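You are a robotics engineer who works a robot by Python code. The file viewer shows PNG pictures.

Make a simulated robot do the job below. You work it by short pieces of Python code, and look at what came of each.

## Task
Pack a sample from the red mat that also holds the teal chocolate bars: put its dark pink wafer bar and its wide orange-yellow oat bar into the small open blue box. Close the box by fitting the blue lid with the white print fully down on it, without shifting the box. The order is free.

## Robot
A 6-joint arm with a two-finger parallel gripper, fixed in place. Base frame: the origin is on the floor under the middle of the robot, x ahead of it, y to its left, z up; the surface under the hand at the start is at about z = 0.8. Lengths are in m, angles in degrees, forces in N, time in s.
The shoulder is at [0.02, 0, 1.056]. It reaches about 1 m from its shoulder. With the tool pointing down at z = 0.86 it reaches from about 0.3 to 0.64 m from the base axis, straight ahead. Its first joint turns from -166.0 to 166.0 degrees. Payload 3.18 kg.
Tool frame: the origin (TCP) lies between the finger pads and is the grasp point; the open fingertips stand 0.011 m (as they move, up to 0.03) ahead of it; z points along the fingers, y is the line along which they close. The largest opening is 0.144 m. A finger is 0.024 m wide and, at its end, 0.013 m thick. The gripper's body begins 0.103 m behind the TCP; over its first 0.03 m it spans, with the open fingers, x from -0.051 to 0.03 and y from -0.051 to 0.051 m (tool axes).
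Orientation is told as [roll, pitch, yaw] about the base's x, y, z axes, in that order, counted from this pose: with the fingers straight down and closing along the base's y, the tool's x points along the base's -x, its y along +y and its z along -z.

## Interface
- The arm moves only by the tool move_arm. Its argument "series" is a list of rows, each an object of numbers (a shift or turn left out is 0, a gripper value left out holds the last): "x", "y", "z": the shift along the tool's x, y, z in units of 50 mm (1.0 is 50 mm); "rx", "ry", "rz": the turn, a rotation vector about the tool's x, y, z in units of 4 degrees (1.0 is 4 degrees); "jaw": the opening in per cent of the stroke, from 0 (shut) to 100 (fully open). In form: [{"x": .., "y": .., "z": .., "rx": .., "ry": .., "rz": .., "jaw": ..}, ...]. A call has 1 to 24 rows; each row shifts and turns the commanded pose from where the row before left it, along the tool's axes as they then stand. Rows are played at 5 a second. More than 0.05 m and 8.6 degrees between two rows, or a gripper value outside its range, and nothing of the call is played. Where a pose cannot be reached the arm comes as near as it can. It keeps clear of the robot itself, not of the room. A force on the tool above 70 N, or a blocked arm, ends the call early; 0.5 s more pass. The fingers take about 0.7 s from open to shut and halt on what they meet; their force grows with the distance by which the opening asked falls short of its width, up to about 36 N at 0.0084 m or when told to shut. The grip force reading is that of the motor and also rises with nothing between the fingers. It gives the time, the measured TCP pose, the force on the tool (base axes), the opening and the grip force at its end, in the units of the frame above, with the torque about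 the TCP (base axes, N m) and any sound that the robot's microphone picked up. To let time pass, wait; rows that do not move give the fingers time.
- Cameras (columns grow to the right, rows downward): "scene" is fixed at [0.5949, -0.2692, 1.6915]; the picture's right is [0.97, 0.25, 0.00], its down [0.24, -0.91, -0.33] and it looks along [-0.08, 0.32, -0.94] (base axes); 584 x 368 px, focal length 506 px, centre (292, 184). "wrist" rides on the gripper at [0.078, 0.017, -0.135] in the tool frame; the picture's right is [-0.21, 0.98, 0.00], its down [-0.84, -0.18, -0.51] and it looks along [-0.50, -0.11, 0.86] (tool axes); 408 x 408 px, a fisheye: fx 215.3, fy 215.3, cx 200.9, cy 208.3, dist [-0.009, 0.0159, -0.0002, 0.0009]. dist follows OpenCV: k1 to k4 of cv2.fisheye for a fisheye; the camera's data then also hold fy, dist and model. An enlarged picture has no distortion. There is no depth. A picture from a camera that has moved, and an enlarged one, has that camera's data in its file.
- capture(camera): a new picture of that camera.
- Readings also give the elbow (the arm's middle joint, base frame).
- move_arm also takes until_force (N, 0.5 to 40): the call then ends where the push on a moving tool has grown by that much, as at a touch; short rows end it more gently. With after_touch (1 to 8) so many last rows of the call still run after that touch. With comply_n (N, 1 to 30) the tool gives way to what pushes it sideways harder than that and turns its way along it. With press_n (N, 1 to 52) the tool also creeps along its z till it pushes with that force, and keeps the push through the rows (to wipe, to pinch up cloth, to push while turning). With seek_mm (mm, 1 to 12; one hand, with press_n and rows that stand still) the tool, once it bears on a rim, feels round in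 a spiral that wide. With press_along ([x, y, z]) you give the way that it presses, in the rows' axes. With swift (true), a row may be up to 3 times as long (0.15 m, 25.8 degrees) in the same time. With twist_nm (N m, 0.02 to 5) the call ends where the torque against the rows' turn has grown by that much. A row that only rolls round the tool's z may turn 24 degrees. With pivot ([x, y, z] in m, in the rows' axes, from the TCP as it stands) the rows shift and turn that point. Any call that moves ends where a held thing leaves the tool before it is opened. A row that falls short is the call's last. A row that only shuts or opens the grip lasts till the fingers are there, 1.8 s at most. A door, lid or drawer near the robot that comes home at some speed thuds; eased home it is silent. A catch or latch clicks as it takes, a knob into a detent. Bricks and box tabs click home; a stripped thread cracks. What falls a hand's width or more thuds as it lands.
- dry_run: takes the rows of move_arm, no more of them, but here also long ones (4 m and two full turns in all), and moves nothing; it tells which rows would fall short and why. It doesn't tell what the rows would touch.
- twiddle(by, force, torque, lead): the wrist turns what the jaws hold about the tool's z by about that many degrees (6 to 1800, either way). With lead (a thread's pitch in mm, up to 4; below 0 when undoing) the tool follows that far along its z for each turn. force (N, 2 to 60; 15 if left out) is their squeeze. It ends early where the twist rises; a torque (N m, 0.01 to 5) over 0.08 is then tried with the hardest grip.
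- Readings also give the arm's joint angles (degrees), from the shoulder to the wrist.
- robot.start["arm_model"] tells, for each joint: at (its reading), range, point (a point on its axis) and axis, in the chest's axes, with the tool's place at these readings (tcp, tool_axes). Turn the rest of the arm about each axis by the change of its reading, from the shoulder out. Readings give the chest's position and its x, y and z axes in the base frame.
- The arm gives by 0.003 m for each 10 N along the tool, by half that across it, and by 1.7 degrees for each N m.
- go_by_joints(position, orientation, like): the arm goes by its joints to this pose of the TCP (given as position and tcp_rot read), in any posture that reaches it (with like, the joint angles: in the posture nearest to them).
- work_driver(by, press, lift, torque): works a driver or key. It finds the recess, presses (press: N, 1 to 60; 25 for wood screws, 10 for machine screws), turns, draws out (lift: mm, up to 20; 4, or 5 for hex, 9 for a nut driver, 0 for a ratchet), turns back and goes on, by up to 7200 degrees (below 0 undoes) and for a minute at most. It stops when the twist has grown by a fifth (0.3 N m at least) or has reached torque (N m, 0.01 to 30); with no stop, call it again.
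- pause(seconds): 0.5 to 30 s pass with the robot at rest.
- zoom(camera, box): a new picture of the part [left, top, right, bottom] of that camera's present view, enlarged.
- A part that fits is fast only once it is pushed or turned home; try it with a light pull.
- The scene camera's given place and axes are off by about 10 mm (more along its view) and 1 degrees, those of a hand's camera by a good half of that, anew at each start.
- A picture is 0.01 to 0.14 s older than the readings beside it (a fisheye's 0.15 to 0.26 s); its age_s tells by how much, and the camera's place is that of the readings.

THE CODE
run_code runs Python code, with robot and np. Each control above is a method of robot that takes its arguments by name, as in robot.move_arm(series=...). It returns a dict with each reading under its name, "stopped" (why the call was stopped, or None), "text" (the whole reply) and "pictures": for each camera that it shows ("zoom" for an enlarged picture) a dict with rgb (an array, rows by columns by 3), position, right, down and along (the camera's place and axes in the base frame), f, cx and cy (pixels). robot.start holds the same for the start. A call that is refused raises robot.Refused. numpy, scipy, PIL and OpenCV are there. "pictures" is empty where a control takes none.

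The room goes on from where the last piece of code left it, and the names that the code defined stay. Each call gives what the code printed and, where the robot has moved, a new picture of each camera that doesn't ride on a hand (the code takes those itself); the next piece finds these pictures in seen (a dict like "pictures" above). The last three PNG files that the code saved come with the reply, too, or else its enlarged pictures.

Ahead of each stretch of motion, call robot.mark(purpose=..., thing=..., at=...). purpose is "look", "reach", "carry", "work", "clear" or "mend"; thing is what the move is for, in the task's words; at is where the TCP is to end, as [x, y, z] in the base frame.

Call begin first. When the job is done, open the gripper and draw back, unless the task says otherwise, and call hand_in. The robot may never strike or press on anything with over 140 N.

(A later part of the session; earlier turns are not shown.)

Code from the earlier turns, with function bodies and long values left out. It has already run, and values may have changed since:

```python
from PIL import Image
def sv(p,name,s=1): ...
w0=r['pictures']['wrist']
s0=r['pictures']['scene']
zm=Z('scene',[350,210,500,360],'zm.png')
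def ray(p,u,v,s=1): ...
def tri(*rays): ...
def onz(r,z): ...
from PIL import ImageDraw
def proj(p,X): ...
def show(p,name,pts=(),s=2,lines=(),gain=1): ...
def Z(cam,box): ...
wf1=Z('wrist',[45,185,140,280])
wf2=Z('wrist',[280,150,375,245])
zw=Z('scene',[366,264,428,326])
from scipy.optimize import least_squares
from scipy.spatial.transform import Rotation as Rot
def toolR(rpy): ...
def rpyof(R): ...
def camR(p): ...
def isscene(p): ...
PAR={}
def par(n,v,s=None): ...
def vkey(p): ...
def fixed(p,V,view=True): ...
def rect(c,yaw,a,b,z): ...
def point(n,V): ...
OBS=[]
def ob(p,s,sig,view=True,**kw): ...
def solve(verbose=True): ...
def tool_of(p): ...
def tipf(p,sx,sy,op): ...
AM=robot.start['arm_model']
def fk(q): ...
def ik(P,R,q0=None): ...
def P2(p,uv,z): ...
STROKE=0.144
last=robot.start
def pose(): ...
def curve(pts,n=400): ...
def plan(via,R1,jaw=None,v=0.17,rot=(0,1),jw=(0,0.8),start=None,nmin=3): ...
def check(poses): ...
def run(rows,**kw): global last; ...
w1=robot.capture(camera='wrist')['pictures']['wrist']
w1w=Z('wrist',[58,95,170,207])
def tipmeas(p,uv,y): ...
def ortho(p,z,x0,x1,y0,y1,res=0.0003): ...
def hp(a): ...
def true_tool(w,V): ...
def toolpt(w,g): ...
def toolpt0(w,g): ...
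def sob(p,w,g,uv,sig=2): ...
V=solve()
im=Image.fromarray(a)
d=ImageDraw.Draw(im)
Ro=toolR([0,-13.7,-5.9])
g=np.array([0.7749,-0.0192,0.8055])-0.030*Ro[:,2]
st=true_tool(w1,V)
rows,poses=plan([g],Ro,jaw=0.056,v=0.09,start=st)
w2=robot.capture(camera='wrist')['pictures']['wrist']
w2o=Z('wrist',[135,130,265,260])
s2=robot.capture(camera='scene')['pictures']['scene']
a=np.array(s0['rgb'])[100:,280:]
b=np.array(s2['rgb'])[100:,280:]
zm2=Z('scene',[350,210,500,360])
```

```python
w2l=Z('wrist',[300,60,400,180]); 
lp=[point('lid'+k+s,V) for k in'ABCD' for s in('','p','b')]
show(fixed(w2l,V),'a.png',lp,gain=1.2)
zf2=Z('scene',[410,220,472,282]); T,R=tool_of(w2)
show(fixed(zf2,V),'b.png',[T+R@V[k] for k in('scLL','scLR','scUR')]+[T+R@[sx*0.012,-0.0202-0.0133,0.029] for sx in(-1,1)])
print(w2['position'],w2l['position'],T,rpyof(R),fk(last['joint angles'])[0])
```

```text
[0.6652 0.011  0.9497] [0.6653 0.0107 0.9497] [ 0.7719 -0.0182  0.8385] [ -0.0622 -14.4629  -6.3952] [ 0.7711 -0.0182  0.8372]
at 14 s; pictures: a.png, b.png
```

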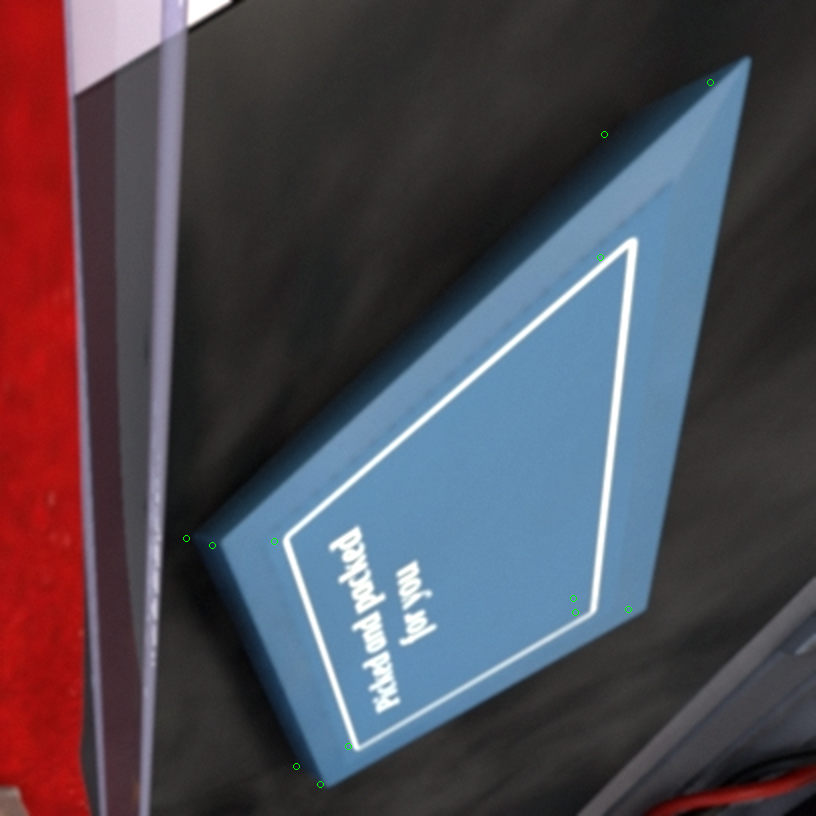

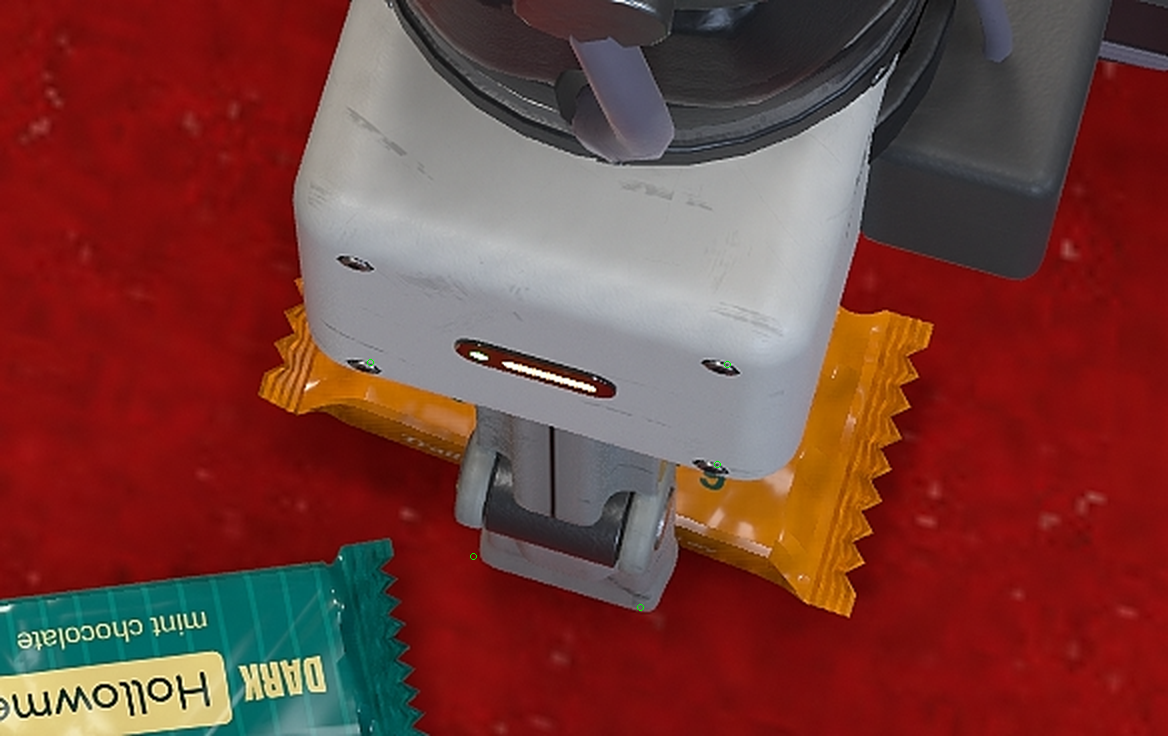

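```python
ob(w2l,2,2,lidA=(752,55),lidB=(647,609),lidC=(328,789),lidD=(221,543),lidAp=(633,241),lidBp=(594,611),lidCp=(357,748),lidDp=(286,540))
sob(zf2,w2l,lambda V:V['scLL'],(363,366));sob(zf2,w2l,lambda V:V['scLR'],(711,467));sob(zf2,w2l,lambda V:V['scUR'],(721,367))
def loosen():
    for k in PAR:
        if k.startswith('v0'): PAR[k]=(np.zeros(6),np.array([.0009]*3+[np.radians(.12)]*3))
loosen()
V=solve()
def pnp(p,model,uvs,s=2):
    q=fixed(p,V,False);T,R=tool_of(p);model=np.array(model);uvs=np.array(uvs)/s
    def f(x): return (proj(q,model@Rot.from_euler('xyz',x[3:],degrees=True).as_matrix().T+x[:3])-uvs).ravel()
    r=least_squares(f,np.r_[T+R@[0,0,0.02],0,0,rpyof(R)[2]],x_scale='jac'); return r.x,np.abs(r.fun).max()
P=np.array([V['oat'+k] for k in'ABCD']);d=P[1]+P[2]-P[0]-P[3];ya=np.arctan2(d[1],d[0]);c=P.mean(0);c[2]=np.mean([V['oat'+k+'l'][2] for k in'ABCD']);print(c,np.degrees(ya))
oatM=(np.array([V['oat'+k] for k in['A','B','C','D','Al','Bl','Cl','Dl']])-c)@Rot.from_euler('z',ya).as_matrix()
print(pnp(w2o,oatM[[0,2,3,4,5,6,7]],[(541,8),(331,567),(146,82),(469,172),(529,483),(427,497),(345,197)]))
```

```text
s_t [-0.0073 -0.0144  0.0217] +- [0.0029 0.003  0.0025]
s_r [-0.0069 -0.0165  0.0005] +- [0.0035 0.0034 0.0023]
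w_t [-0.0009  0.0058  0.0038] +- [0.0005 0.0006 0.0006]
w_r [-0.0019 -0.0053  0.0029] +- [0.0029 0.0027 0.002 ]
box [ 0.5049  0.0203 -0.2117  0.1096  0.0798  0.8303  0.0031] +- [0.0006 0.0006 0.0026 0.0004 0.0003 0.0012 0.0001]
ztab [0.7973] +- [0.0015]
zfloor [0.801] +- [0.0014]
lid [0.7402 0.1452 0.4981 0.1149 0.0851 0.814  0.7987 0.0911 0.061 ] +- [0.0011 0.0008 0.0029 0.0006 0.0004 0.0013 0.0014 0.0005 0.0003]
tip [0.0119 0.0108] +- [0.0001 0.0005]
v0.3611,0.0207,1.0923 [ 0.0005  0.0003 -0.0001  0.0009 -0.0025 -0.0007] +- [0.0007 0.0006 0.0008 0.0016 0.0021 0.0014]
oatA [0.731  0.0083 0.8171] +- [0.001  0.0007 0.0016]
oatD [ 0.7264 -0.0369  0.8139] +- [0.001  0.0007 0.0015]
oatB [ 0.8188 -0.0006  0.8121] +- [0.0013 0.0008 0.0017]
oatC [ 0.8143 -0.0458  0.8109] +- [0.0013 0.0008 0.0016]
oatAl [ 0.7474 -0.0046  0.8177] +- [0.0011 0.0007 0.0016]
oatDl [ 0.7461 -0.0199  0.8167] +- [0.0011 0.0007 0.0015]
oatBl [ 0.8   -0.01   0.817] +- [0.0012 0.0008 0.0016]
oatCl [ 0.7987 -0.0252  0.8165] +- [0.0012 0.0008 0.0016]
wafA [ 0.6722 -0.1181  0.813 ] +- [0.0008 0.0007 0.0014]
wafD [ 0.6737 -0.1523  0.8104] +- [0.0009 0.0008 0.0015]
wafB [ 0.7599 -0.1146  0.8142] +- [0.0011 0.0008 0.0015]
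wafC [ 0.7617 -0.1483  0.8098] +- [0.0011 0.0009 0.0016]
wafAl [ 0.696  -0.1244  0.8149] +- [0.0009 0.0008 0.0015]
wafBl [ 0.7322 -0.1229  0.8155] +- [0.001  0.0008 0.0016]
wafCl [ 0.7282 -0.1426  0.8154] +- [0.001  0.0008 0.0015]
wafDl [ 0.6923 -0.1442  0.8149] +- [0.0009 0.0008 0.0015]
tealA [ 0.6704 -0.0874  0.8094] +- [0.0008 0.0007 0.0015]
tealB [ 0.7483 -0.0589  0.8094] +- [0.0011 0.0007 0.0016]
tealC [ 0.7591 -0.0881  0.8087] +- [0.0011 0.0008 0.0015]
tealD [ 0.681  -0.1167  0.8101] +- [0.0009 0.0008 0.0016]
v0.6409,0.0106,1.0056 [-0.0013 -0.0001  0.0022  0.0014  0.0053  0.0009] +- [0.0007 0.0006 0.0009 0.0015 0.0022 0.0015]
scLL [ 0.0202 -0.05   -0.1178] +- [0.0009 0.0013 0.004 ]
scLR [-0.0217 -0.0501 -0.1184] +- [0.0008 0.0013 0.0042]
scUR [-0.0215 -0.0499 -0.1595] +- [0.0009 0.0015 0.0044]
tz1 [0.029] +- [0.0006]
fth [0.013] +- [0.0004]
mat2 [ 0.6566 -0.1456  0.8033] +- [0.0008 0.0008 0.0016]
mat3 [ 0.6424 -0.1308  0.8037] +- [0.0008 0.0007 0.0016]
mat4 [ 0.6563 -0.0754  0.8048] +- [0.0008 0.0007 0.0017]
v0.6653,0.0107,0.9497 [-0.0004  0.0002 -0.0012 -0.0022 -0.0006 -0.0005] +- [0.0007 0.0006 0.0009 0.0018 0.0018 0.0017]
res 110 <function toolpt.<locals>.f at 0x7fddadb81440> scene [-3.9526 -1.4488]
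cost 47.46049290106145 208
[ 0.7726 -0.0187  0.817 ] -5.776444959572185
(array([ 0.7737, -0.0186,  0.8184, -0.0472, -0.356 , -6.9122]), np.float64(0.9288628407917372))
at 14 s; pictures: none, as the robot has not moved
```

```python
T,R=tool_of(w2o); x,_=pnp(w2o,oatM[[0,2,3,4,5,6,7]],[(541,8),(331,567),(146,82),(469,172),(529,483),(427,497),(345,197)])
oat_t=R.T@(x[:3]-T); print(oat_t)
Rb=toolR([0,-13.5,-11.6]); bc=V['box'][:2]
place=np.r_[bc,0.802+0.014+0.002]-Rb@oat_t; above=place+[0,0,0.045]; print(place)
P,_=pose()
rows,poses=plan([P+[-0.008,0,0.05],P+[-0.03,0.002,0.095],above+[0.04,-0.005,0.05],above+[0,0,0.035],above],Rb,v=0.17,rot=(0.15,0.85)); Q=check(poses)
print(np.array([p for p,r in poses]))
t=robot.dry_run(series=rows)['text'];print(t)
assert Q[:,5].max()<54.7 and 'every row' in t
robot.mark(purpose='carry',thing='wide orange-yellow oat bar',at=[float(x) for x in place])
run(rows)
w3=robot.capture(camera='wrist')['pictures']['wrist']
w3b=Z('wrist',[115,75,295,255]); show(fixed(w3b,V),'a.png',[point('box'+k+s,V) for k in'ABCD' for s in('','i')],gain=1.2)
```

```text
[ 0.0031 -0.0001  0.0199]
[0.5034 0.0207 0.8381]
n 14 jmin [-4.5 22.9 -0.  53.5 -9.9 22.   6.4] jmax [  0.8  61.6   0.  120.3  -2.   52.3  24.9]
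[[ 0.7708 -0.018   0.8435]
 [ 0.7676 -0.0179  0.8593]
 [ 0.7599 -0.0173  0.8832]
 [ 0.7408 -0.015   0.9079]
 [ 0.7125 -0.0109  0.9211]
 [ 0.6818 -0.0062  0.9271]
 [ 0.6506 -0.0014  0.93  ]
 [ 0.6193  0.0035  0.931 ]
 [ 0.588   0.0084  0.9304]
 [ 0.5568  0.0132  0.9282]
 [ 0.5262  0.0176  0.9217]
 [ 0.5077  0.0202  0.9057]
 [ 0.5037  0.0207  0.8902]
 [ 0.5034  0.0207  0.8831]]
every row is in reach
clock: 20.9
position: [0.5023, 0.02, 0.8848]
tcp_rot: [0.6, -13.0, -11.4]
force: [0.4, -0.4, -0.5]
moment: [0.02, -0.01, 0.01]
opening: 0.0403
finger_force: 14.9
joint angles: [-4.0, 24.8, 0.0, 120.2, -7.5, 22.5, 22.1]
elbow: [0.2196, 0.0155, 1.3979]
joints allow a turn about the tool's z of: [150.0, -190.0]
chest position: [-0.0002, -0.0007, 1.0568]
chest axes: [[1.0, 0.0, 0.0], [0.0, 1.0, 0.0], [0.0, 0.0, 1.0]]
at 21 s; pictures: scene, a.png
```

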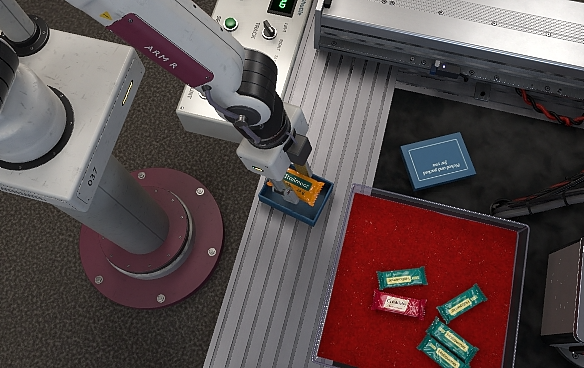

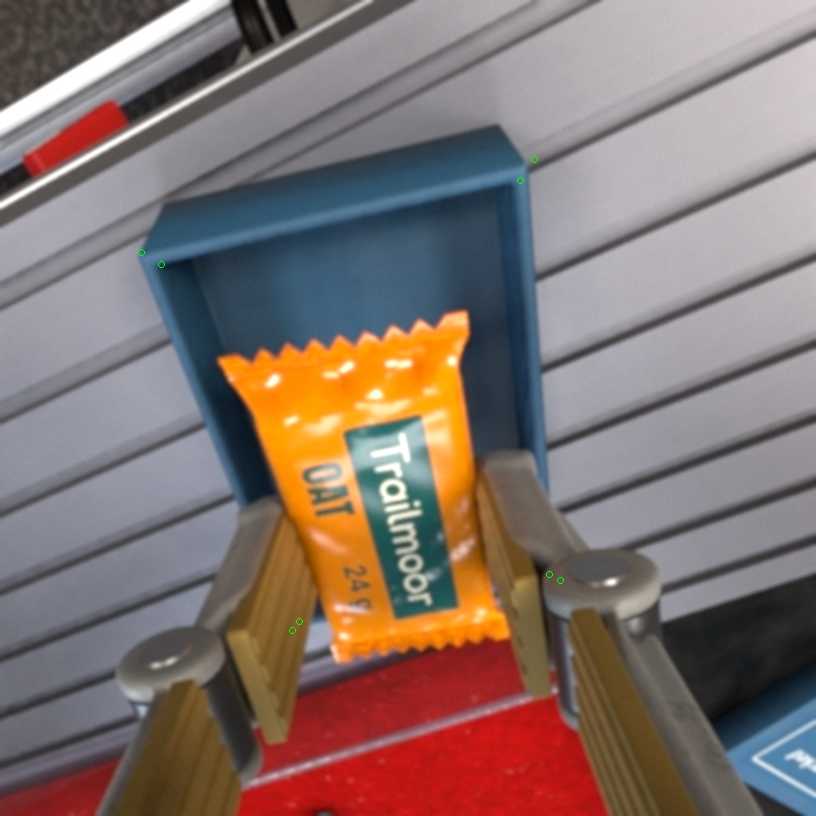

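```python
w3c=Z('wrist',[140,75,260,195]); show(fixed(w3c,V),'a.png',[],gain=1.5)
zf3=Z('scene',[228,130,338,230]); T,R=tool_of(w3)
show(fixed(zf3,V),'b.png',[T+R@V[k] for k in('scLL','scLR','scUR')],gain=1.2)
print(T,rpyof(R),fk(last['joint angles'])[0],rpyof(fk(last['joint angles'])[1]))
```

```text
[0.5038 0.0185 0.8844] [  0.644  -13.0219 -11.6793] [0.5022 0.0204 0.8842] [  0.6095 -12.9771 -11.5466]
at 21 s; pictures: a.png, b.png
```

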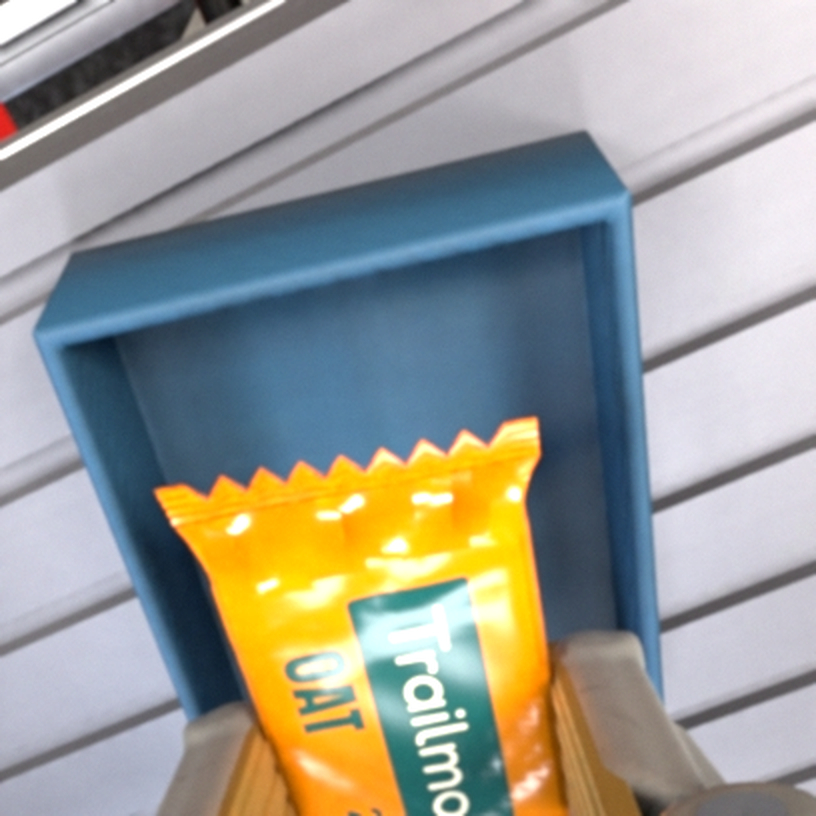

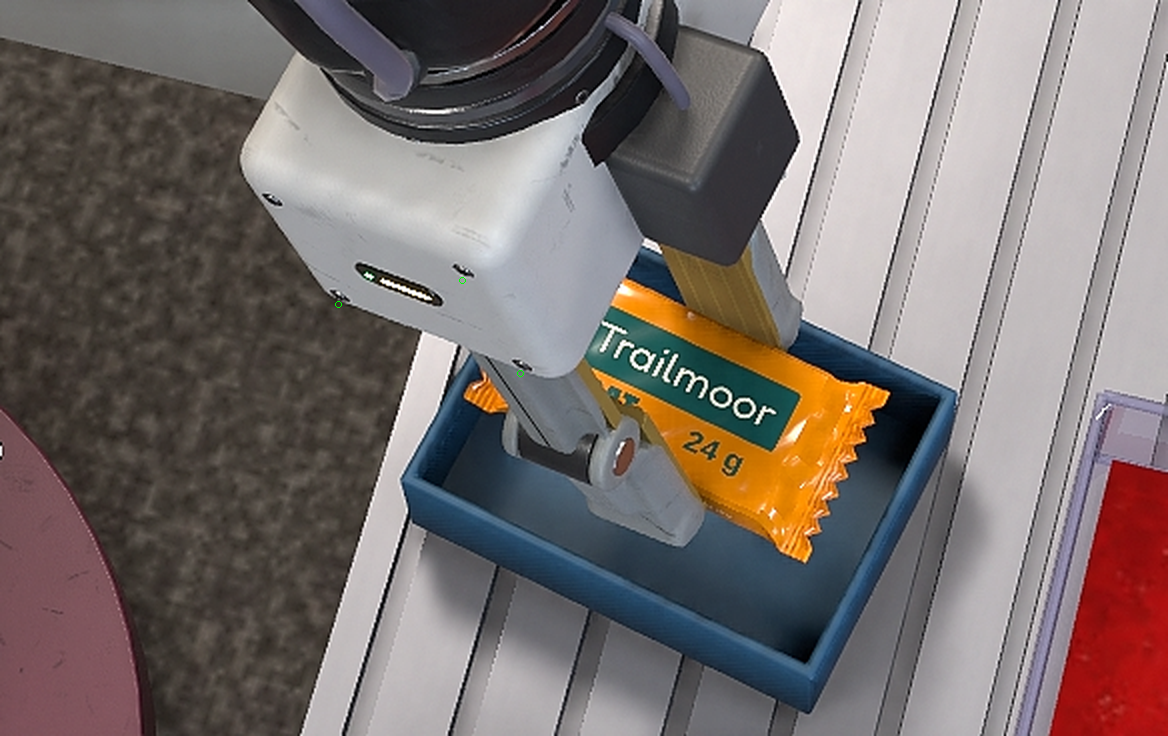

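```python
ob(w3c,2,2.5,boxA=(632,191),boxD=(33,332),boxAb=(586,129),boxDb=(72,253),boxAi=(610,221),boxDi=(62,347))
sob(zf3,w3,lambda V:V['scLL'],(340,297),1.5);sob(zf3,w3,lambda V:V['scLR'],(522,364),1.5);sob(zf3,w3,lambda V:V['scUR'],(463,271),1.5)
ob(zf3,2,2,hBl=(800,394),hCl=(772,452),hC=(807,563),hD=(464,397),hA=(626,279))
ob(w3b,2,2,hBl=(458,607),hCl=(395,619),hC=(337,663),hD=(218,357),hA=(467,311))
def prior(w,pos,rot,q):
    T,R=tool_of(w);p,r=fk(q);Tm=(T+np.array(pos)+p)/3
    Rm=Rot.from_matrix([R,r,toolR(rot)]).mean().as_matrix();D=Rm@R.T;o=np.array(w['position'])
    PAR[vkey(w)]=(np.r_[Tm-o-D@(T-o),Rot.from_matrix(D).as_rotvec()],np.array([.0006]*3+[np.radians(.1)]*3))
prior(w0,[0.4393,0.0053,0.9562],[.1,0,.1],AM['at'])
prior(w1,[0.7461,-0.0185,0.8933],[-0.3,-13.6,-6.1],[0.9,54.0,0.0,60.4,-1.9,51.9,6.3])
prior(w2l,[0.772,-0.018,0.8365],[-0.2,-14.4,-6.2],[0.9,62.1,0.0,53.6,-1.8,50.0,6.3])
prior(w3,last['position'],last['tcp_rot'],last['joint angles'])
def brief(keys=('s_t','s_r','w_t','w_r','box','ztab','zfloor','lid')):
    for k in list(keys)+[k for k in V if k.startswith('v0')]: print(k,V[k]-(PAR[k][0] if k.startswith('v0') else 0))
V=solve(False);brief()
T,R=true_tool(w3,V);print(T,rpyof(R))
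for uv in[(215,210),(222,222),(330,292),(400,342),(460,380),(708,430),(572,402)]: print(uv,tipmeas(wf2,uv,0.072)[1][0]-[0,0.0719,0.011])
for uv in[(520,195),(430,310),(325,428),(121,550)]: print(uv,tipmeas(wf1,uv,0.072)[1][0]-[0,-0.0719,0.011])
for uv in[(648,236),(688,325),(738,385)]: print(uv,tipmeas(w2o,uv,0.072)[1][0]-[0,0.0202,0.030])
print(pnp(w3b,oatM[[0,2,3,4,5,6,7]],[(467,311),(337,663),(218,357),(422,415),(458,607),(395,619),(344,430)]))
zf3b=Z('scene',[262,168,312,214]);show(zf3b,'a.png',gain=1.2)
```

```text
s_t [-0.0077 -0.0157  0.0218]
s_r [-0.0086 -0.0163 -0.0001]
w_t [-0.0008  0.0056  0.0038]
w_r [-0.0032 -0.0059  0.003 ]
box [ 0.5047  0.0204 -0.2116  0.1096  0.0799  0.8291  0.003 ]
ztab [0.7953]
zfloor [0.7996]
lid [0.7401 0.1456 0.4987 0.1151 0.0853 0.8129 0.7976 0.0912 0.0611]
v0.3611,0.0207,1.0923 [ 0.0003 -0.0001 -0.0001  0.0004 -0.0016 -0.0007]
v0.6409,0.0106,1.0056 [-0.0011  0.      0.001   0.0008  0.006   0.001 ]
v0.6653,0.0107,0.9497 [-0.      0.     -0.0009 -0.0022 -0.0007 -0.0009]
v0.4027,0.0552,0.9985 [ 0.0003  0.0003  0.0002  0.0008 -0.0008  0.0005]
[0.5032 0.0201 0.8847] [  0.6715 -13.0381 -11.5264]
(215, 210) [ 0.012   0.0125 -0.0054]
(222, 222) [ 0.012   0.0114 -0.0094]
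(330, 292) [ 0.012   0.0113 -0.0321]
(400, 342) [ 0.012   0.0107 -0.0445]
(460, 380) [ 0.012   0.0108 -0.0528]
(708, 430) [ 0.012   0.0204 -0.0659]
(572, 402) [ 0.012   0.0155 -0.059 ]
(520, 195) [ 0.012  -0.0127 -0.0062]
(430, 310) [ 0.012  -0.0104 -0.0321]
(325, 428) [ 0.012  -0.0103 -0.0517]
(121, 550) [ 0.012  -0.021  -0.0652]
(648, 236) [ 0.012   0.0127 -0.0055]
(688, 325) [ 0.012   0.0125 -0.0353]
(738, 385) [ 0.012   0.0144 -0.0516]
(array([  0.5055,   0.0184,   0.8637,   0.3873,   1.2189, -11.9582]), np.float64(0.46491101719277594))
at 21 s; pictures: a.png
```

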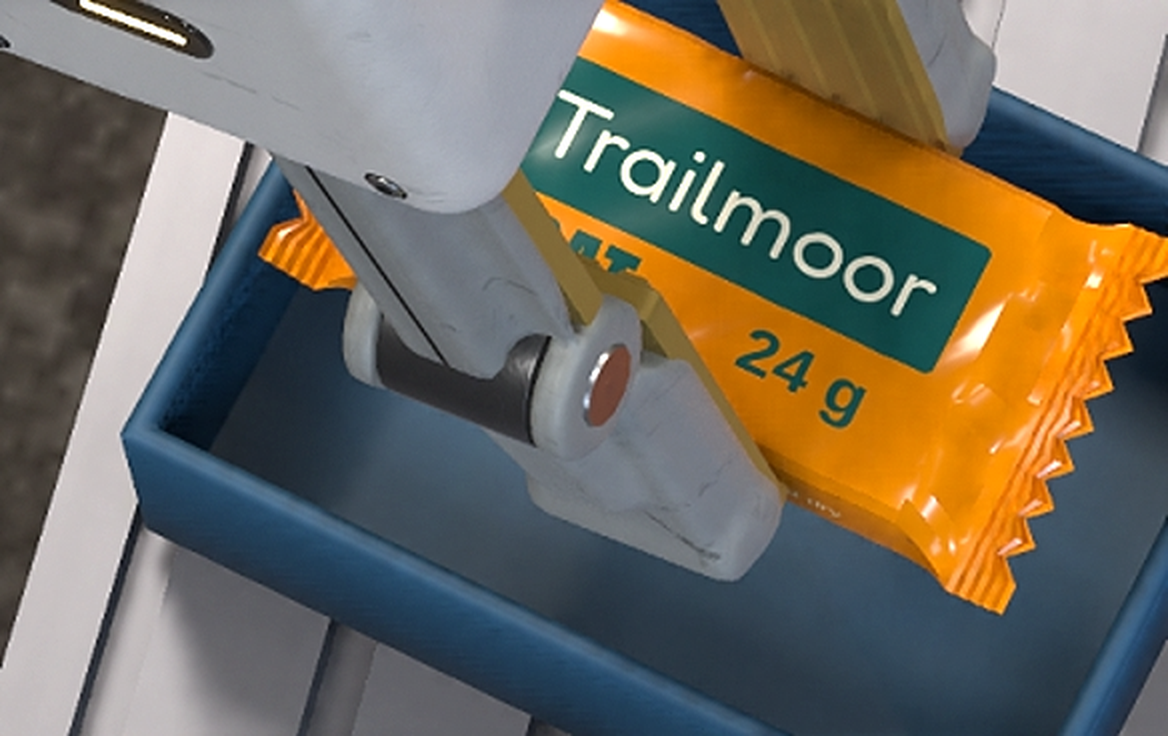

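```python
st=true_tool(w3,V)
Rb=toolR([0.3,-13.6,-11.9])
tgt=np.array([0.5028,0.0206,0.8345])
rows,poses=plan([tgt+[0,0,0.005]],Rb,v=0.04,start=st,rot=(0,0.4))
r2,_=plan([tgt],Rb,v=0.008,start=poses[-1])
run(rows+r2,until_force=3)
w4=robot.capture(camera='wrist')['pictures']['wrist']
w4b=Z('wrist',[105,75,305,275]); show(fixed(w4b,V),'a.png',[point('box'+k+s,V) for k in'ABCD' for s in('','i')],gain=1.2)
z4=Z('scene',[258,154,334,230]); show(fixed(z4,V),'b.png',[point('box'+k+s,V) for k in'ABCD' for s in('','i')],gain=1.3)
```

```text
clock: 24.6
position: [0.5006, 0.02, 0.835]
tcp_rot: [0.0, -13.9, -11.9]
force: [-0.7, -0.8, -0.2]
moment: [0.0, -0.01, 0.0]
opening: 0.0403
finger_force: 14.1
joint angles: [-4.6, 30.4, 0.0, 122.5, -16.3, 14.3, 31.9]
elbow: [0.2521, 0.0201, 1.3756]
joints allow a turn about the tool's z of: [140.0, -200.0]
chest position: [-0.0002, -0.0007, 1.0568]
chest axes: [[1.0, 0.0, 0.0], [0.0, 1.0, 0.0], [0.0, 0.0, 1.0]]
stopped in row 13: the force on the tool changed by as much as was asked; the commanded pose now lies on the row's line, as far along as the tool got
at 25 s; pictures: scene, a.png, b.png
```

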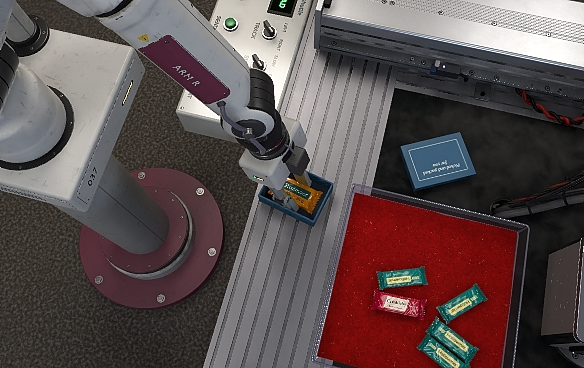

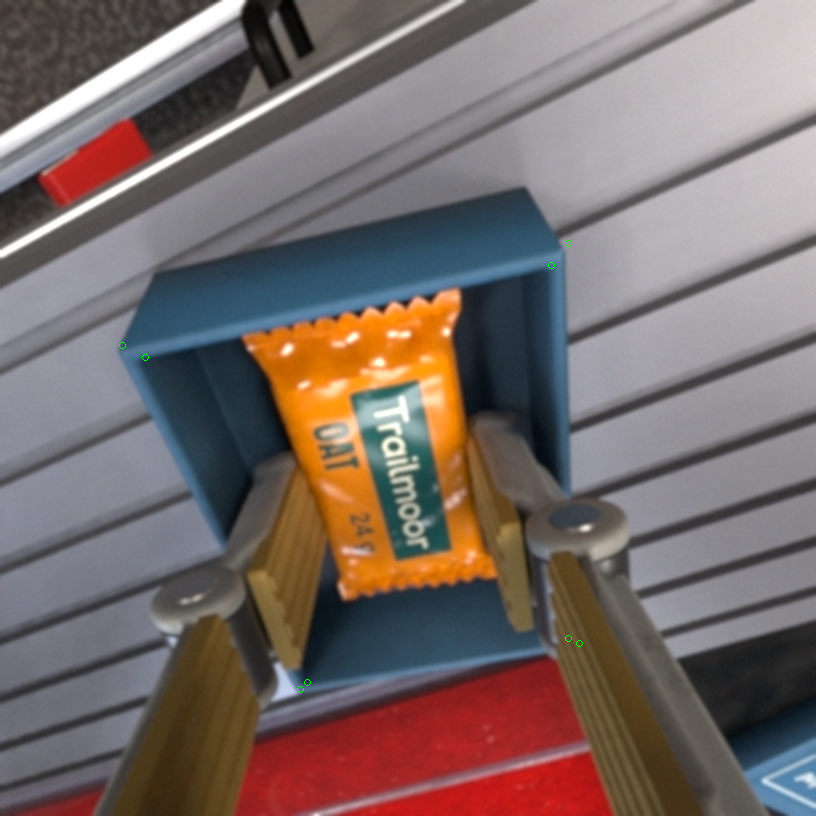

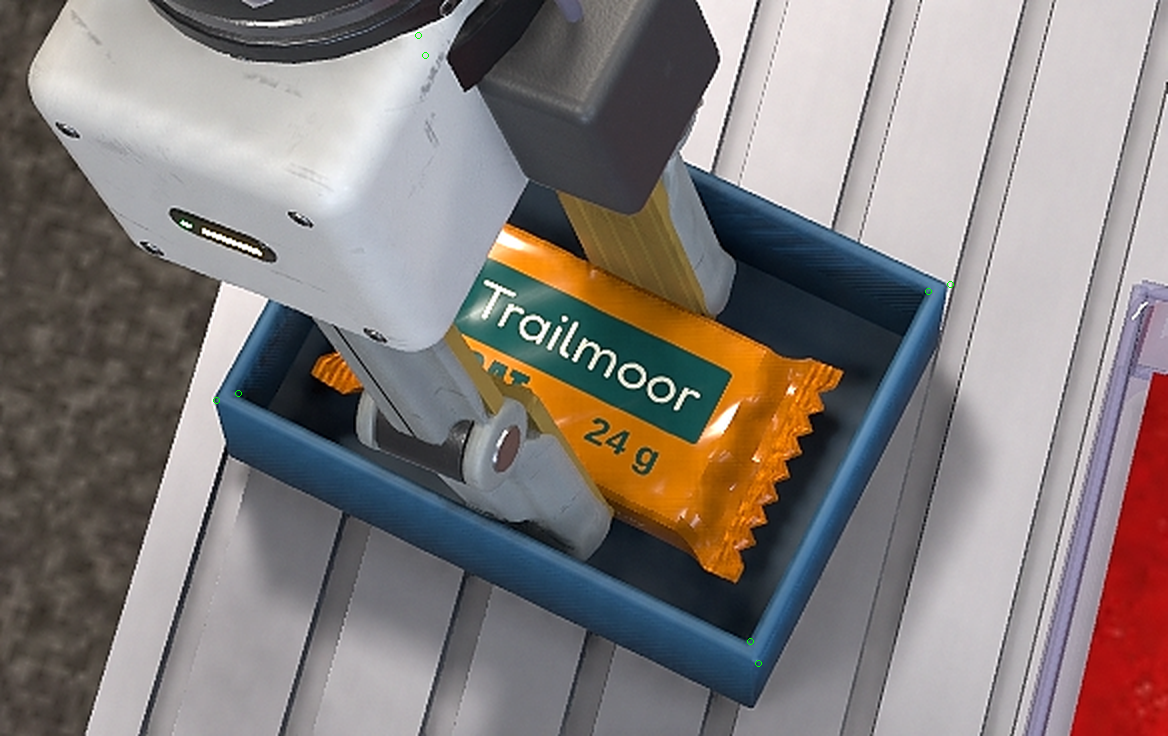

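```python
ob(w4b,2,2,boxA=(565,249),boxD=(122,348),boxAb=(524,186),boxDb=(156,273),boxAi=(548,269),boxDi=(146,359),boxC=(298,692))
prior(w4,last['position'],last['tcp_rot'],last['joint angles'])
sob(z4,w4,lambda V:V['scLL'],(151,248),1.5);sob(z4,w4,lambda V:V['scLR'],(374,335),1.5);sob(z4,w4,lambda V:V['scUR'],(301,218),1.5)
ob(z4,2,2,gBl=(730,372),gCl=(696,445),gC=(737,584),gD=(310,373))
ob(w4b,2,2,gBl=(451,549),gCl=(395,560),gC=(343,601),gD=(242,335))
V=solve(False);brief()
T,R=true_tool(w4,V);print(T,rpyof(R))
def inbox(X):
    b=V['box'];return Rot.from_euler('z',-b[2]).apply(np.array(X)-[b[0],b[1],0])
print('tip',inbox(T+R@[0,0,0.03]),'half inner',V['box'][4]/2-V['box'][6])
x,e=pnp(w4b,oatM[[0,2,3,4,5,6,7]],[(460,289),(343,601),(242,335),(418,380),(451,549),(395,560),(350,393)]);print(x,e,inbox(x[:3]+T-tool_of(w4b)[0]))
zw2=Z('scene',[368,260,430,322]);show(zw2,'b.png')
def grid(p,z,x0,x1,y0,y1,res,name,st=0.01):
    a=ortho(p,z,x0,x1,y0,y1,res);im=Image.fromarray(a);d=ImageDraw.Draw(im)
    for x in np.arange(x0,x1,st): d.line([((x-x0)/res,0),((x-x0)/res,im.height)],fill=(110,110,110));d.text(((x-x0)/res,0),'%.2f'%x)
    for y in np.arange(y0,y1,st): d.line([(0,(y1-y)/res),(im.width,(y1-y)/res)],fill=(110,110,110));d.text((0,(y1-y)/res),'%.2f'%y)
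    im.save(name)
grid(zw2,0.811,0.66,0.80,-0.17,-0.06,0.000125,'a.png')
```

```text
s_t [-0.0073 -0.0148  0.0223]
s_r [-0.0077 -0.0169 -0.0001]
w_t [-0.0009  0.0057  0.0037]
w_r [-0.0027 -0.0054  0.003 ]
box [ 0.5046  0.0203 -0.2115  0.1096  0.0798  0.8294  0.003 ]
ztab [0.7955]
zfloor [0.7998]
lid [0.7398 0.1454 0.4988 0.1149 0.0852 0.8131 0.7978 0.0911 0.0611]
v0.3611,0.0207,1.0923 [ 0.0003 -0.0002 -0.0001  0.0001 -0.0017 -0.0008]
v0.6409,0.0106,1.0056 [-0.0012 -0.      0.001   0.0007  0.0065  0.0008]
v0.6653,0.0107,0.9497 [-0.0001 -0.     -0.001  -0.0022 -0.0005 -0.0009]
v0.4027,0.0552,0.9985 [ 0.0001  0.0002  0.0003  0.0005 -0.002   0.0001]
v0.3994,0.0593,0.9467 [0.0002 0.0004 0.     0.0008 0.0008 0.001 ]
[0.5012 0.0206 0.835 ] [  0.0156 -13.8747 -11.9305]
tip [ 0.0038 -0.0003  0.8058] half inner 0.036905035177814155
[  0.505    0.0191   0.8122  -3.0598   0.1967 -12.7457] 0.7749930260152951 [-0.     -0.0005  0.8126]
at 25 s; pictures: b.png, a.png
```

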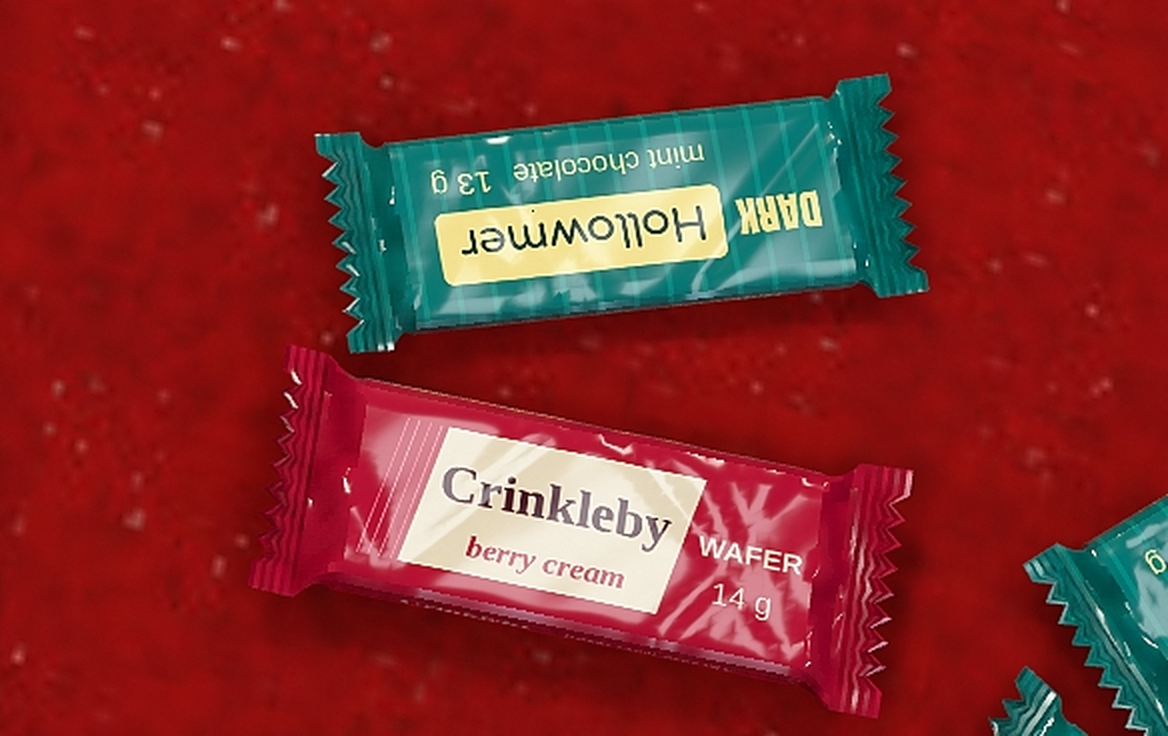

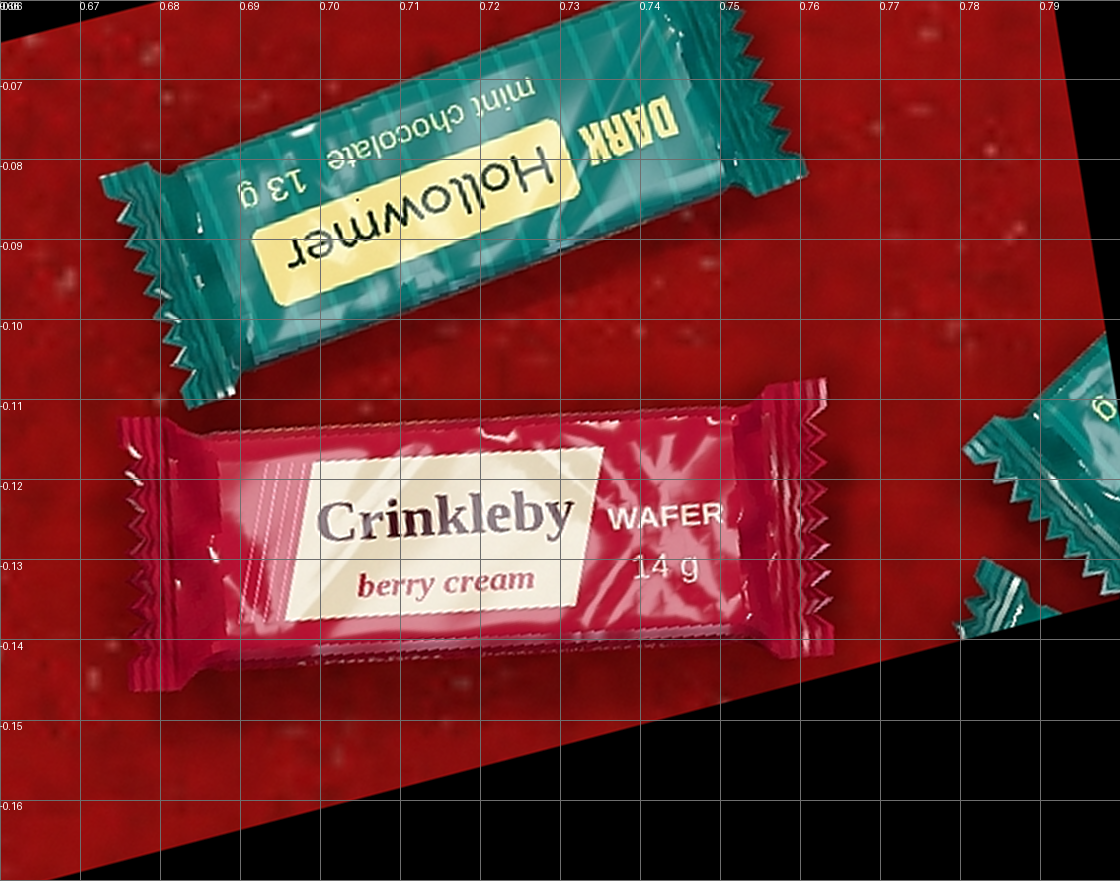

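```python
st=true_tool(w4,V);P=st[0]
Rw=toolR([0,-12,3.1])
tipw=np.array([0.7355,-0.1268,0.809]); gw=tipw-0.030*Rw[:,2]; prew=gw-0.035*Rw[:,2]
rows,poses=plan([P+[0,0,0.04],P+[0,0,0.07],P+[0.02,-0.012,0.09],prew+[-0.04,0.02,0.055],prew-0.03*Rw[:,2],prew],Rw,v=0.17,start=st,rot=(0.15,0.85))
for r,(p,_) in zip(rows,poses): r['jaw']=100*(0.0438 if p[0]<0.58 else 0.037)/STROKE
Q=check(poses);print(np.array([p for p,r in poses]))
t=robot.dry_run(series=rows)['text'];print(t)
assert Q[:,5].max()<54.7 and 'every row' in t
robot.mark(purpose='clear',thing='wide orange-yellow oat bar',at=[float(x) for x in P])
run([{'jaw':100*0.0438/STROKE}])
assert last['opening']>0.0425
robot.mark(purpose='reach',thing='dark pink wafer bar',at=[float(x) for x in gw])
run(rows);print(prew)
w5=robot.capture(camera='wrist')['pictures']['wrist']
w5w=Z('wrist',[140,100,270,230]); show(w5w,'a.png',gain=1.2)
z5=Z('scene',[258,154,334,230]); show(fixed(z5,V),'b.png',[point('box'+k+s,V) for k in'ABCD' for s in('','i')],gain=1.3)
zf5=Z('scene',[368,260,430,322]);show(zf5,'c.png')
```

```text
n 14 jmin [ -4.6  22.5  -0.   62.6 -14.9  15.3 -16.6] jmax [ 11.4  54.6   0.  122.3   3.8  52.1  30.5]
[[ 0.5012  0.0206  0.8422]
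 [ 0.5012  0.0206  0.8587]
 [ 0.5019  0.0202  0.8845]
 [ 0.5127  0.0134  0.9129]
 [ 0.5384 -0.0043  0.9212]
 [ 0.5647 -0.023   0.9239]
 [ 0.5911 -0.0419  0.925 ]
 [ 0.6175 -0.0608  0.9248]
 [ 0.644  -0.0795  0.9232]
 [ 0.6704 -0.0979  0.9194]
 [ 0.6963 -0.1152  0.9104]
 [ 0.7136 -0.125   0.8944]
 [ 0.7202 -0.1274  0.8796]
 [ 0.722  -0.1275  0.8726]]
every row is in reach
clock: 29.8
position: [0.5009, 0.0206, 0.837]
tcp_rot: [0.0, -13.9, -11.9]
force: [-0.7, -0.7, 0.3]
mean force: [0.01, -0.04, -0.07]
moment: [0.0, -0.03, 0.0]
opening: 0.0428
finger_force: 0.1
joint angles: [-4.6, 30.3, 0.0, 122.5, -16.1, 14.4, 31.7]
elbow: [0.2497, 0.0193, 1.3784]
joints allow a turn about the tool's z of: [140.0, -200.0]
chest position: [-0.0002, -0.0007, 1.0568]
chest axes: [[1.0, 0.0, 0.0], [0.0, 1.0, 0.0], [0.0, 0.0, 1.0]]
clock: 33.1
position: [0.7234, -0.1286, 0.8729]
tcp_rot: [0.0, -11.8, 3.1]
force: [0.0, 0.4, -0.1]
moment: [0.02, 0.0, 0.0]
opening: 0.0398
finger_force: 9.6
joint angles: [11.5, 55.0, 0.0, 61.8, 3.9, 51.9, -16.6]
elbow: [0.3582, -0.0674, 1.2487]
joints allow a turn about the tool's z of: [190.0, -150.0]
chest position: [-0.0002, -0.0007, 1.0568]
chest axes: [[1.0, 0.0, 0.0], [0.0, 1.0, 0.0], [0.0, 0.0, 1.0]]
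[ 0.722  -0.1275  0.8726]
at 33 s; pictures: scene, a.png, b.png, c.png
```

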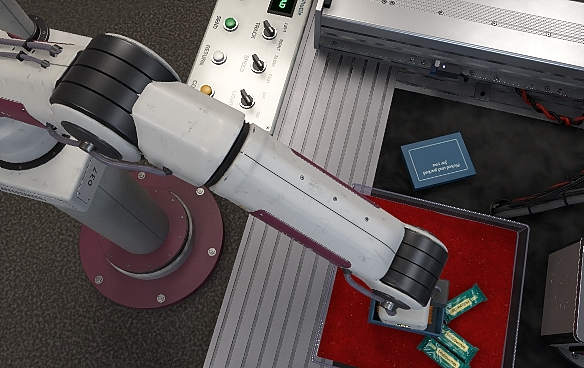

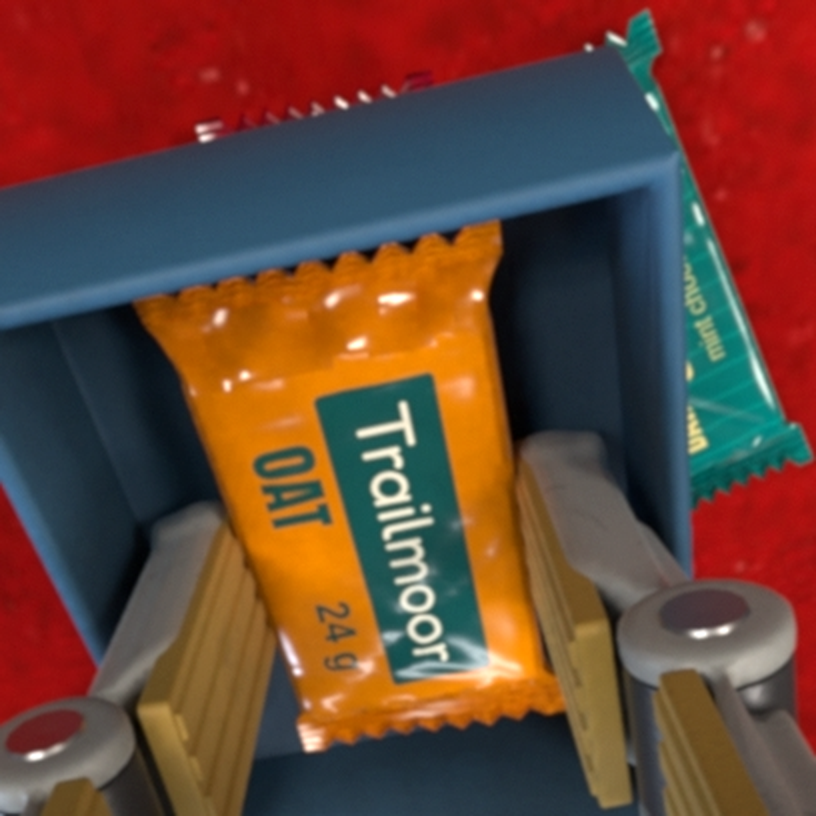

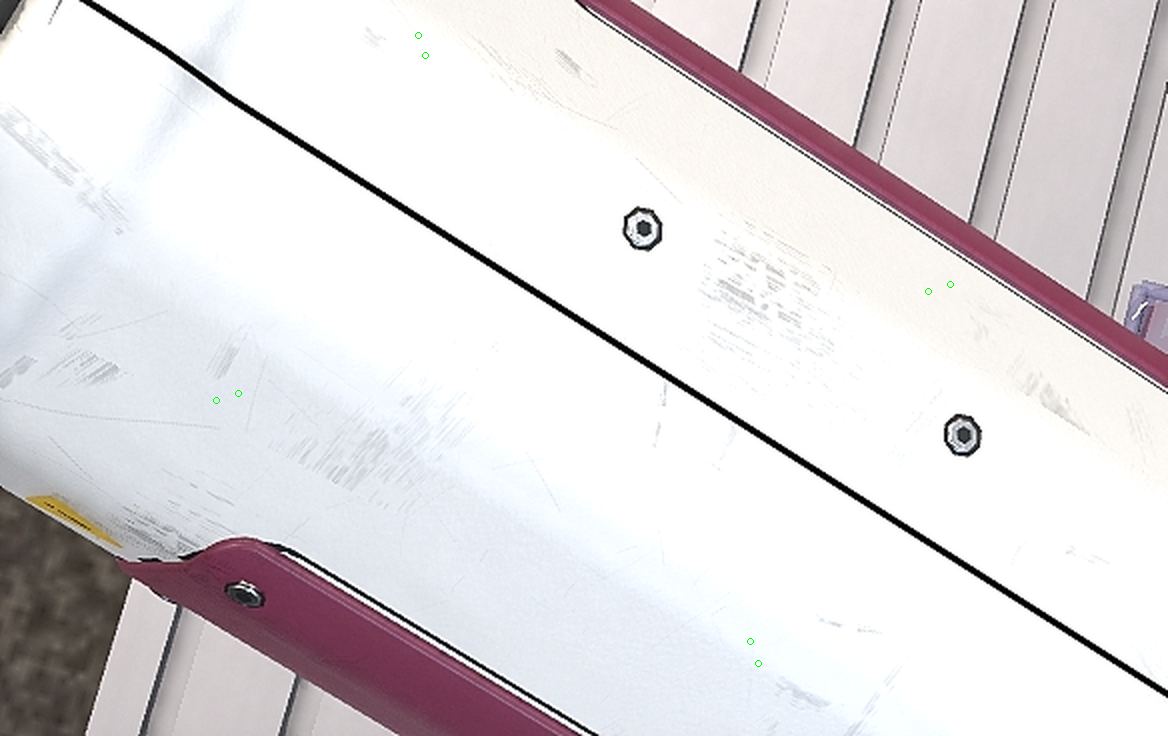

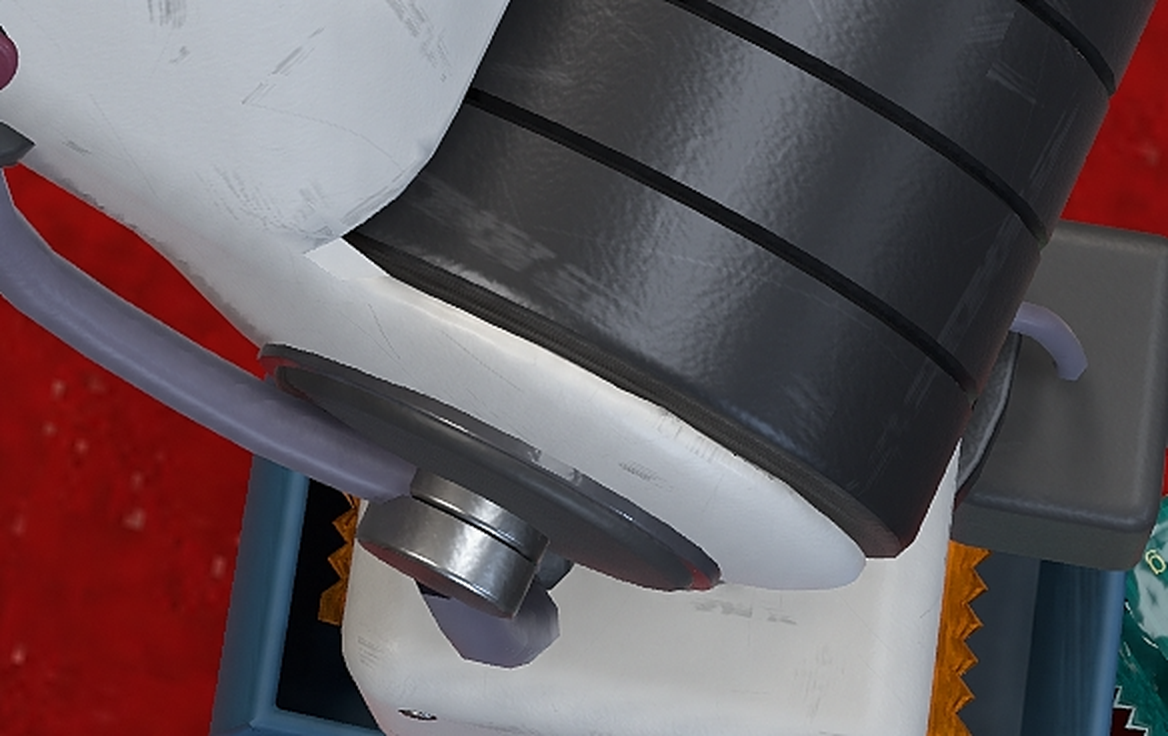

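```python
w5b=Z('wrist',[105,75,305,275]); 
T4,R4=true_tool(w4,V);T5,R5=tool_of(w5b)
Bt={k+s:R4.T@(point('box'+k+s,V)-T4) for k in'ABCD' for s in('','i','b')}
show(fixed(w5b,V,False),'a.png',[T5+R5@x for x in Bt.values()],gain=1.4)
z5=Z('scene',[360,270,460,345]);show(fixed(z5,V),'b.png',[T5+R5@x for x in Bt.values()],gain=1.4)
w5c=Z('wrist',[215,140,285,210]);show(w5c,'c.png',gain=1.6)
```

```text
at 33 s; pictures: a.png, b.png, c.png
```

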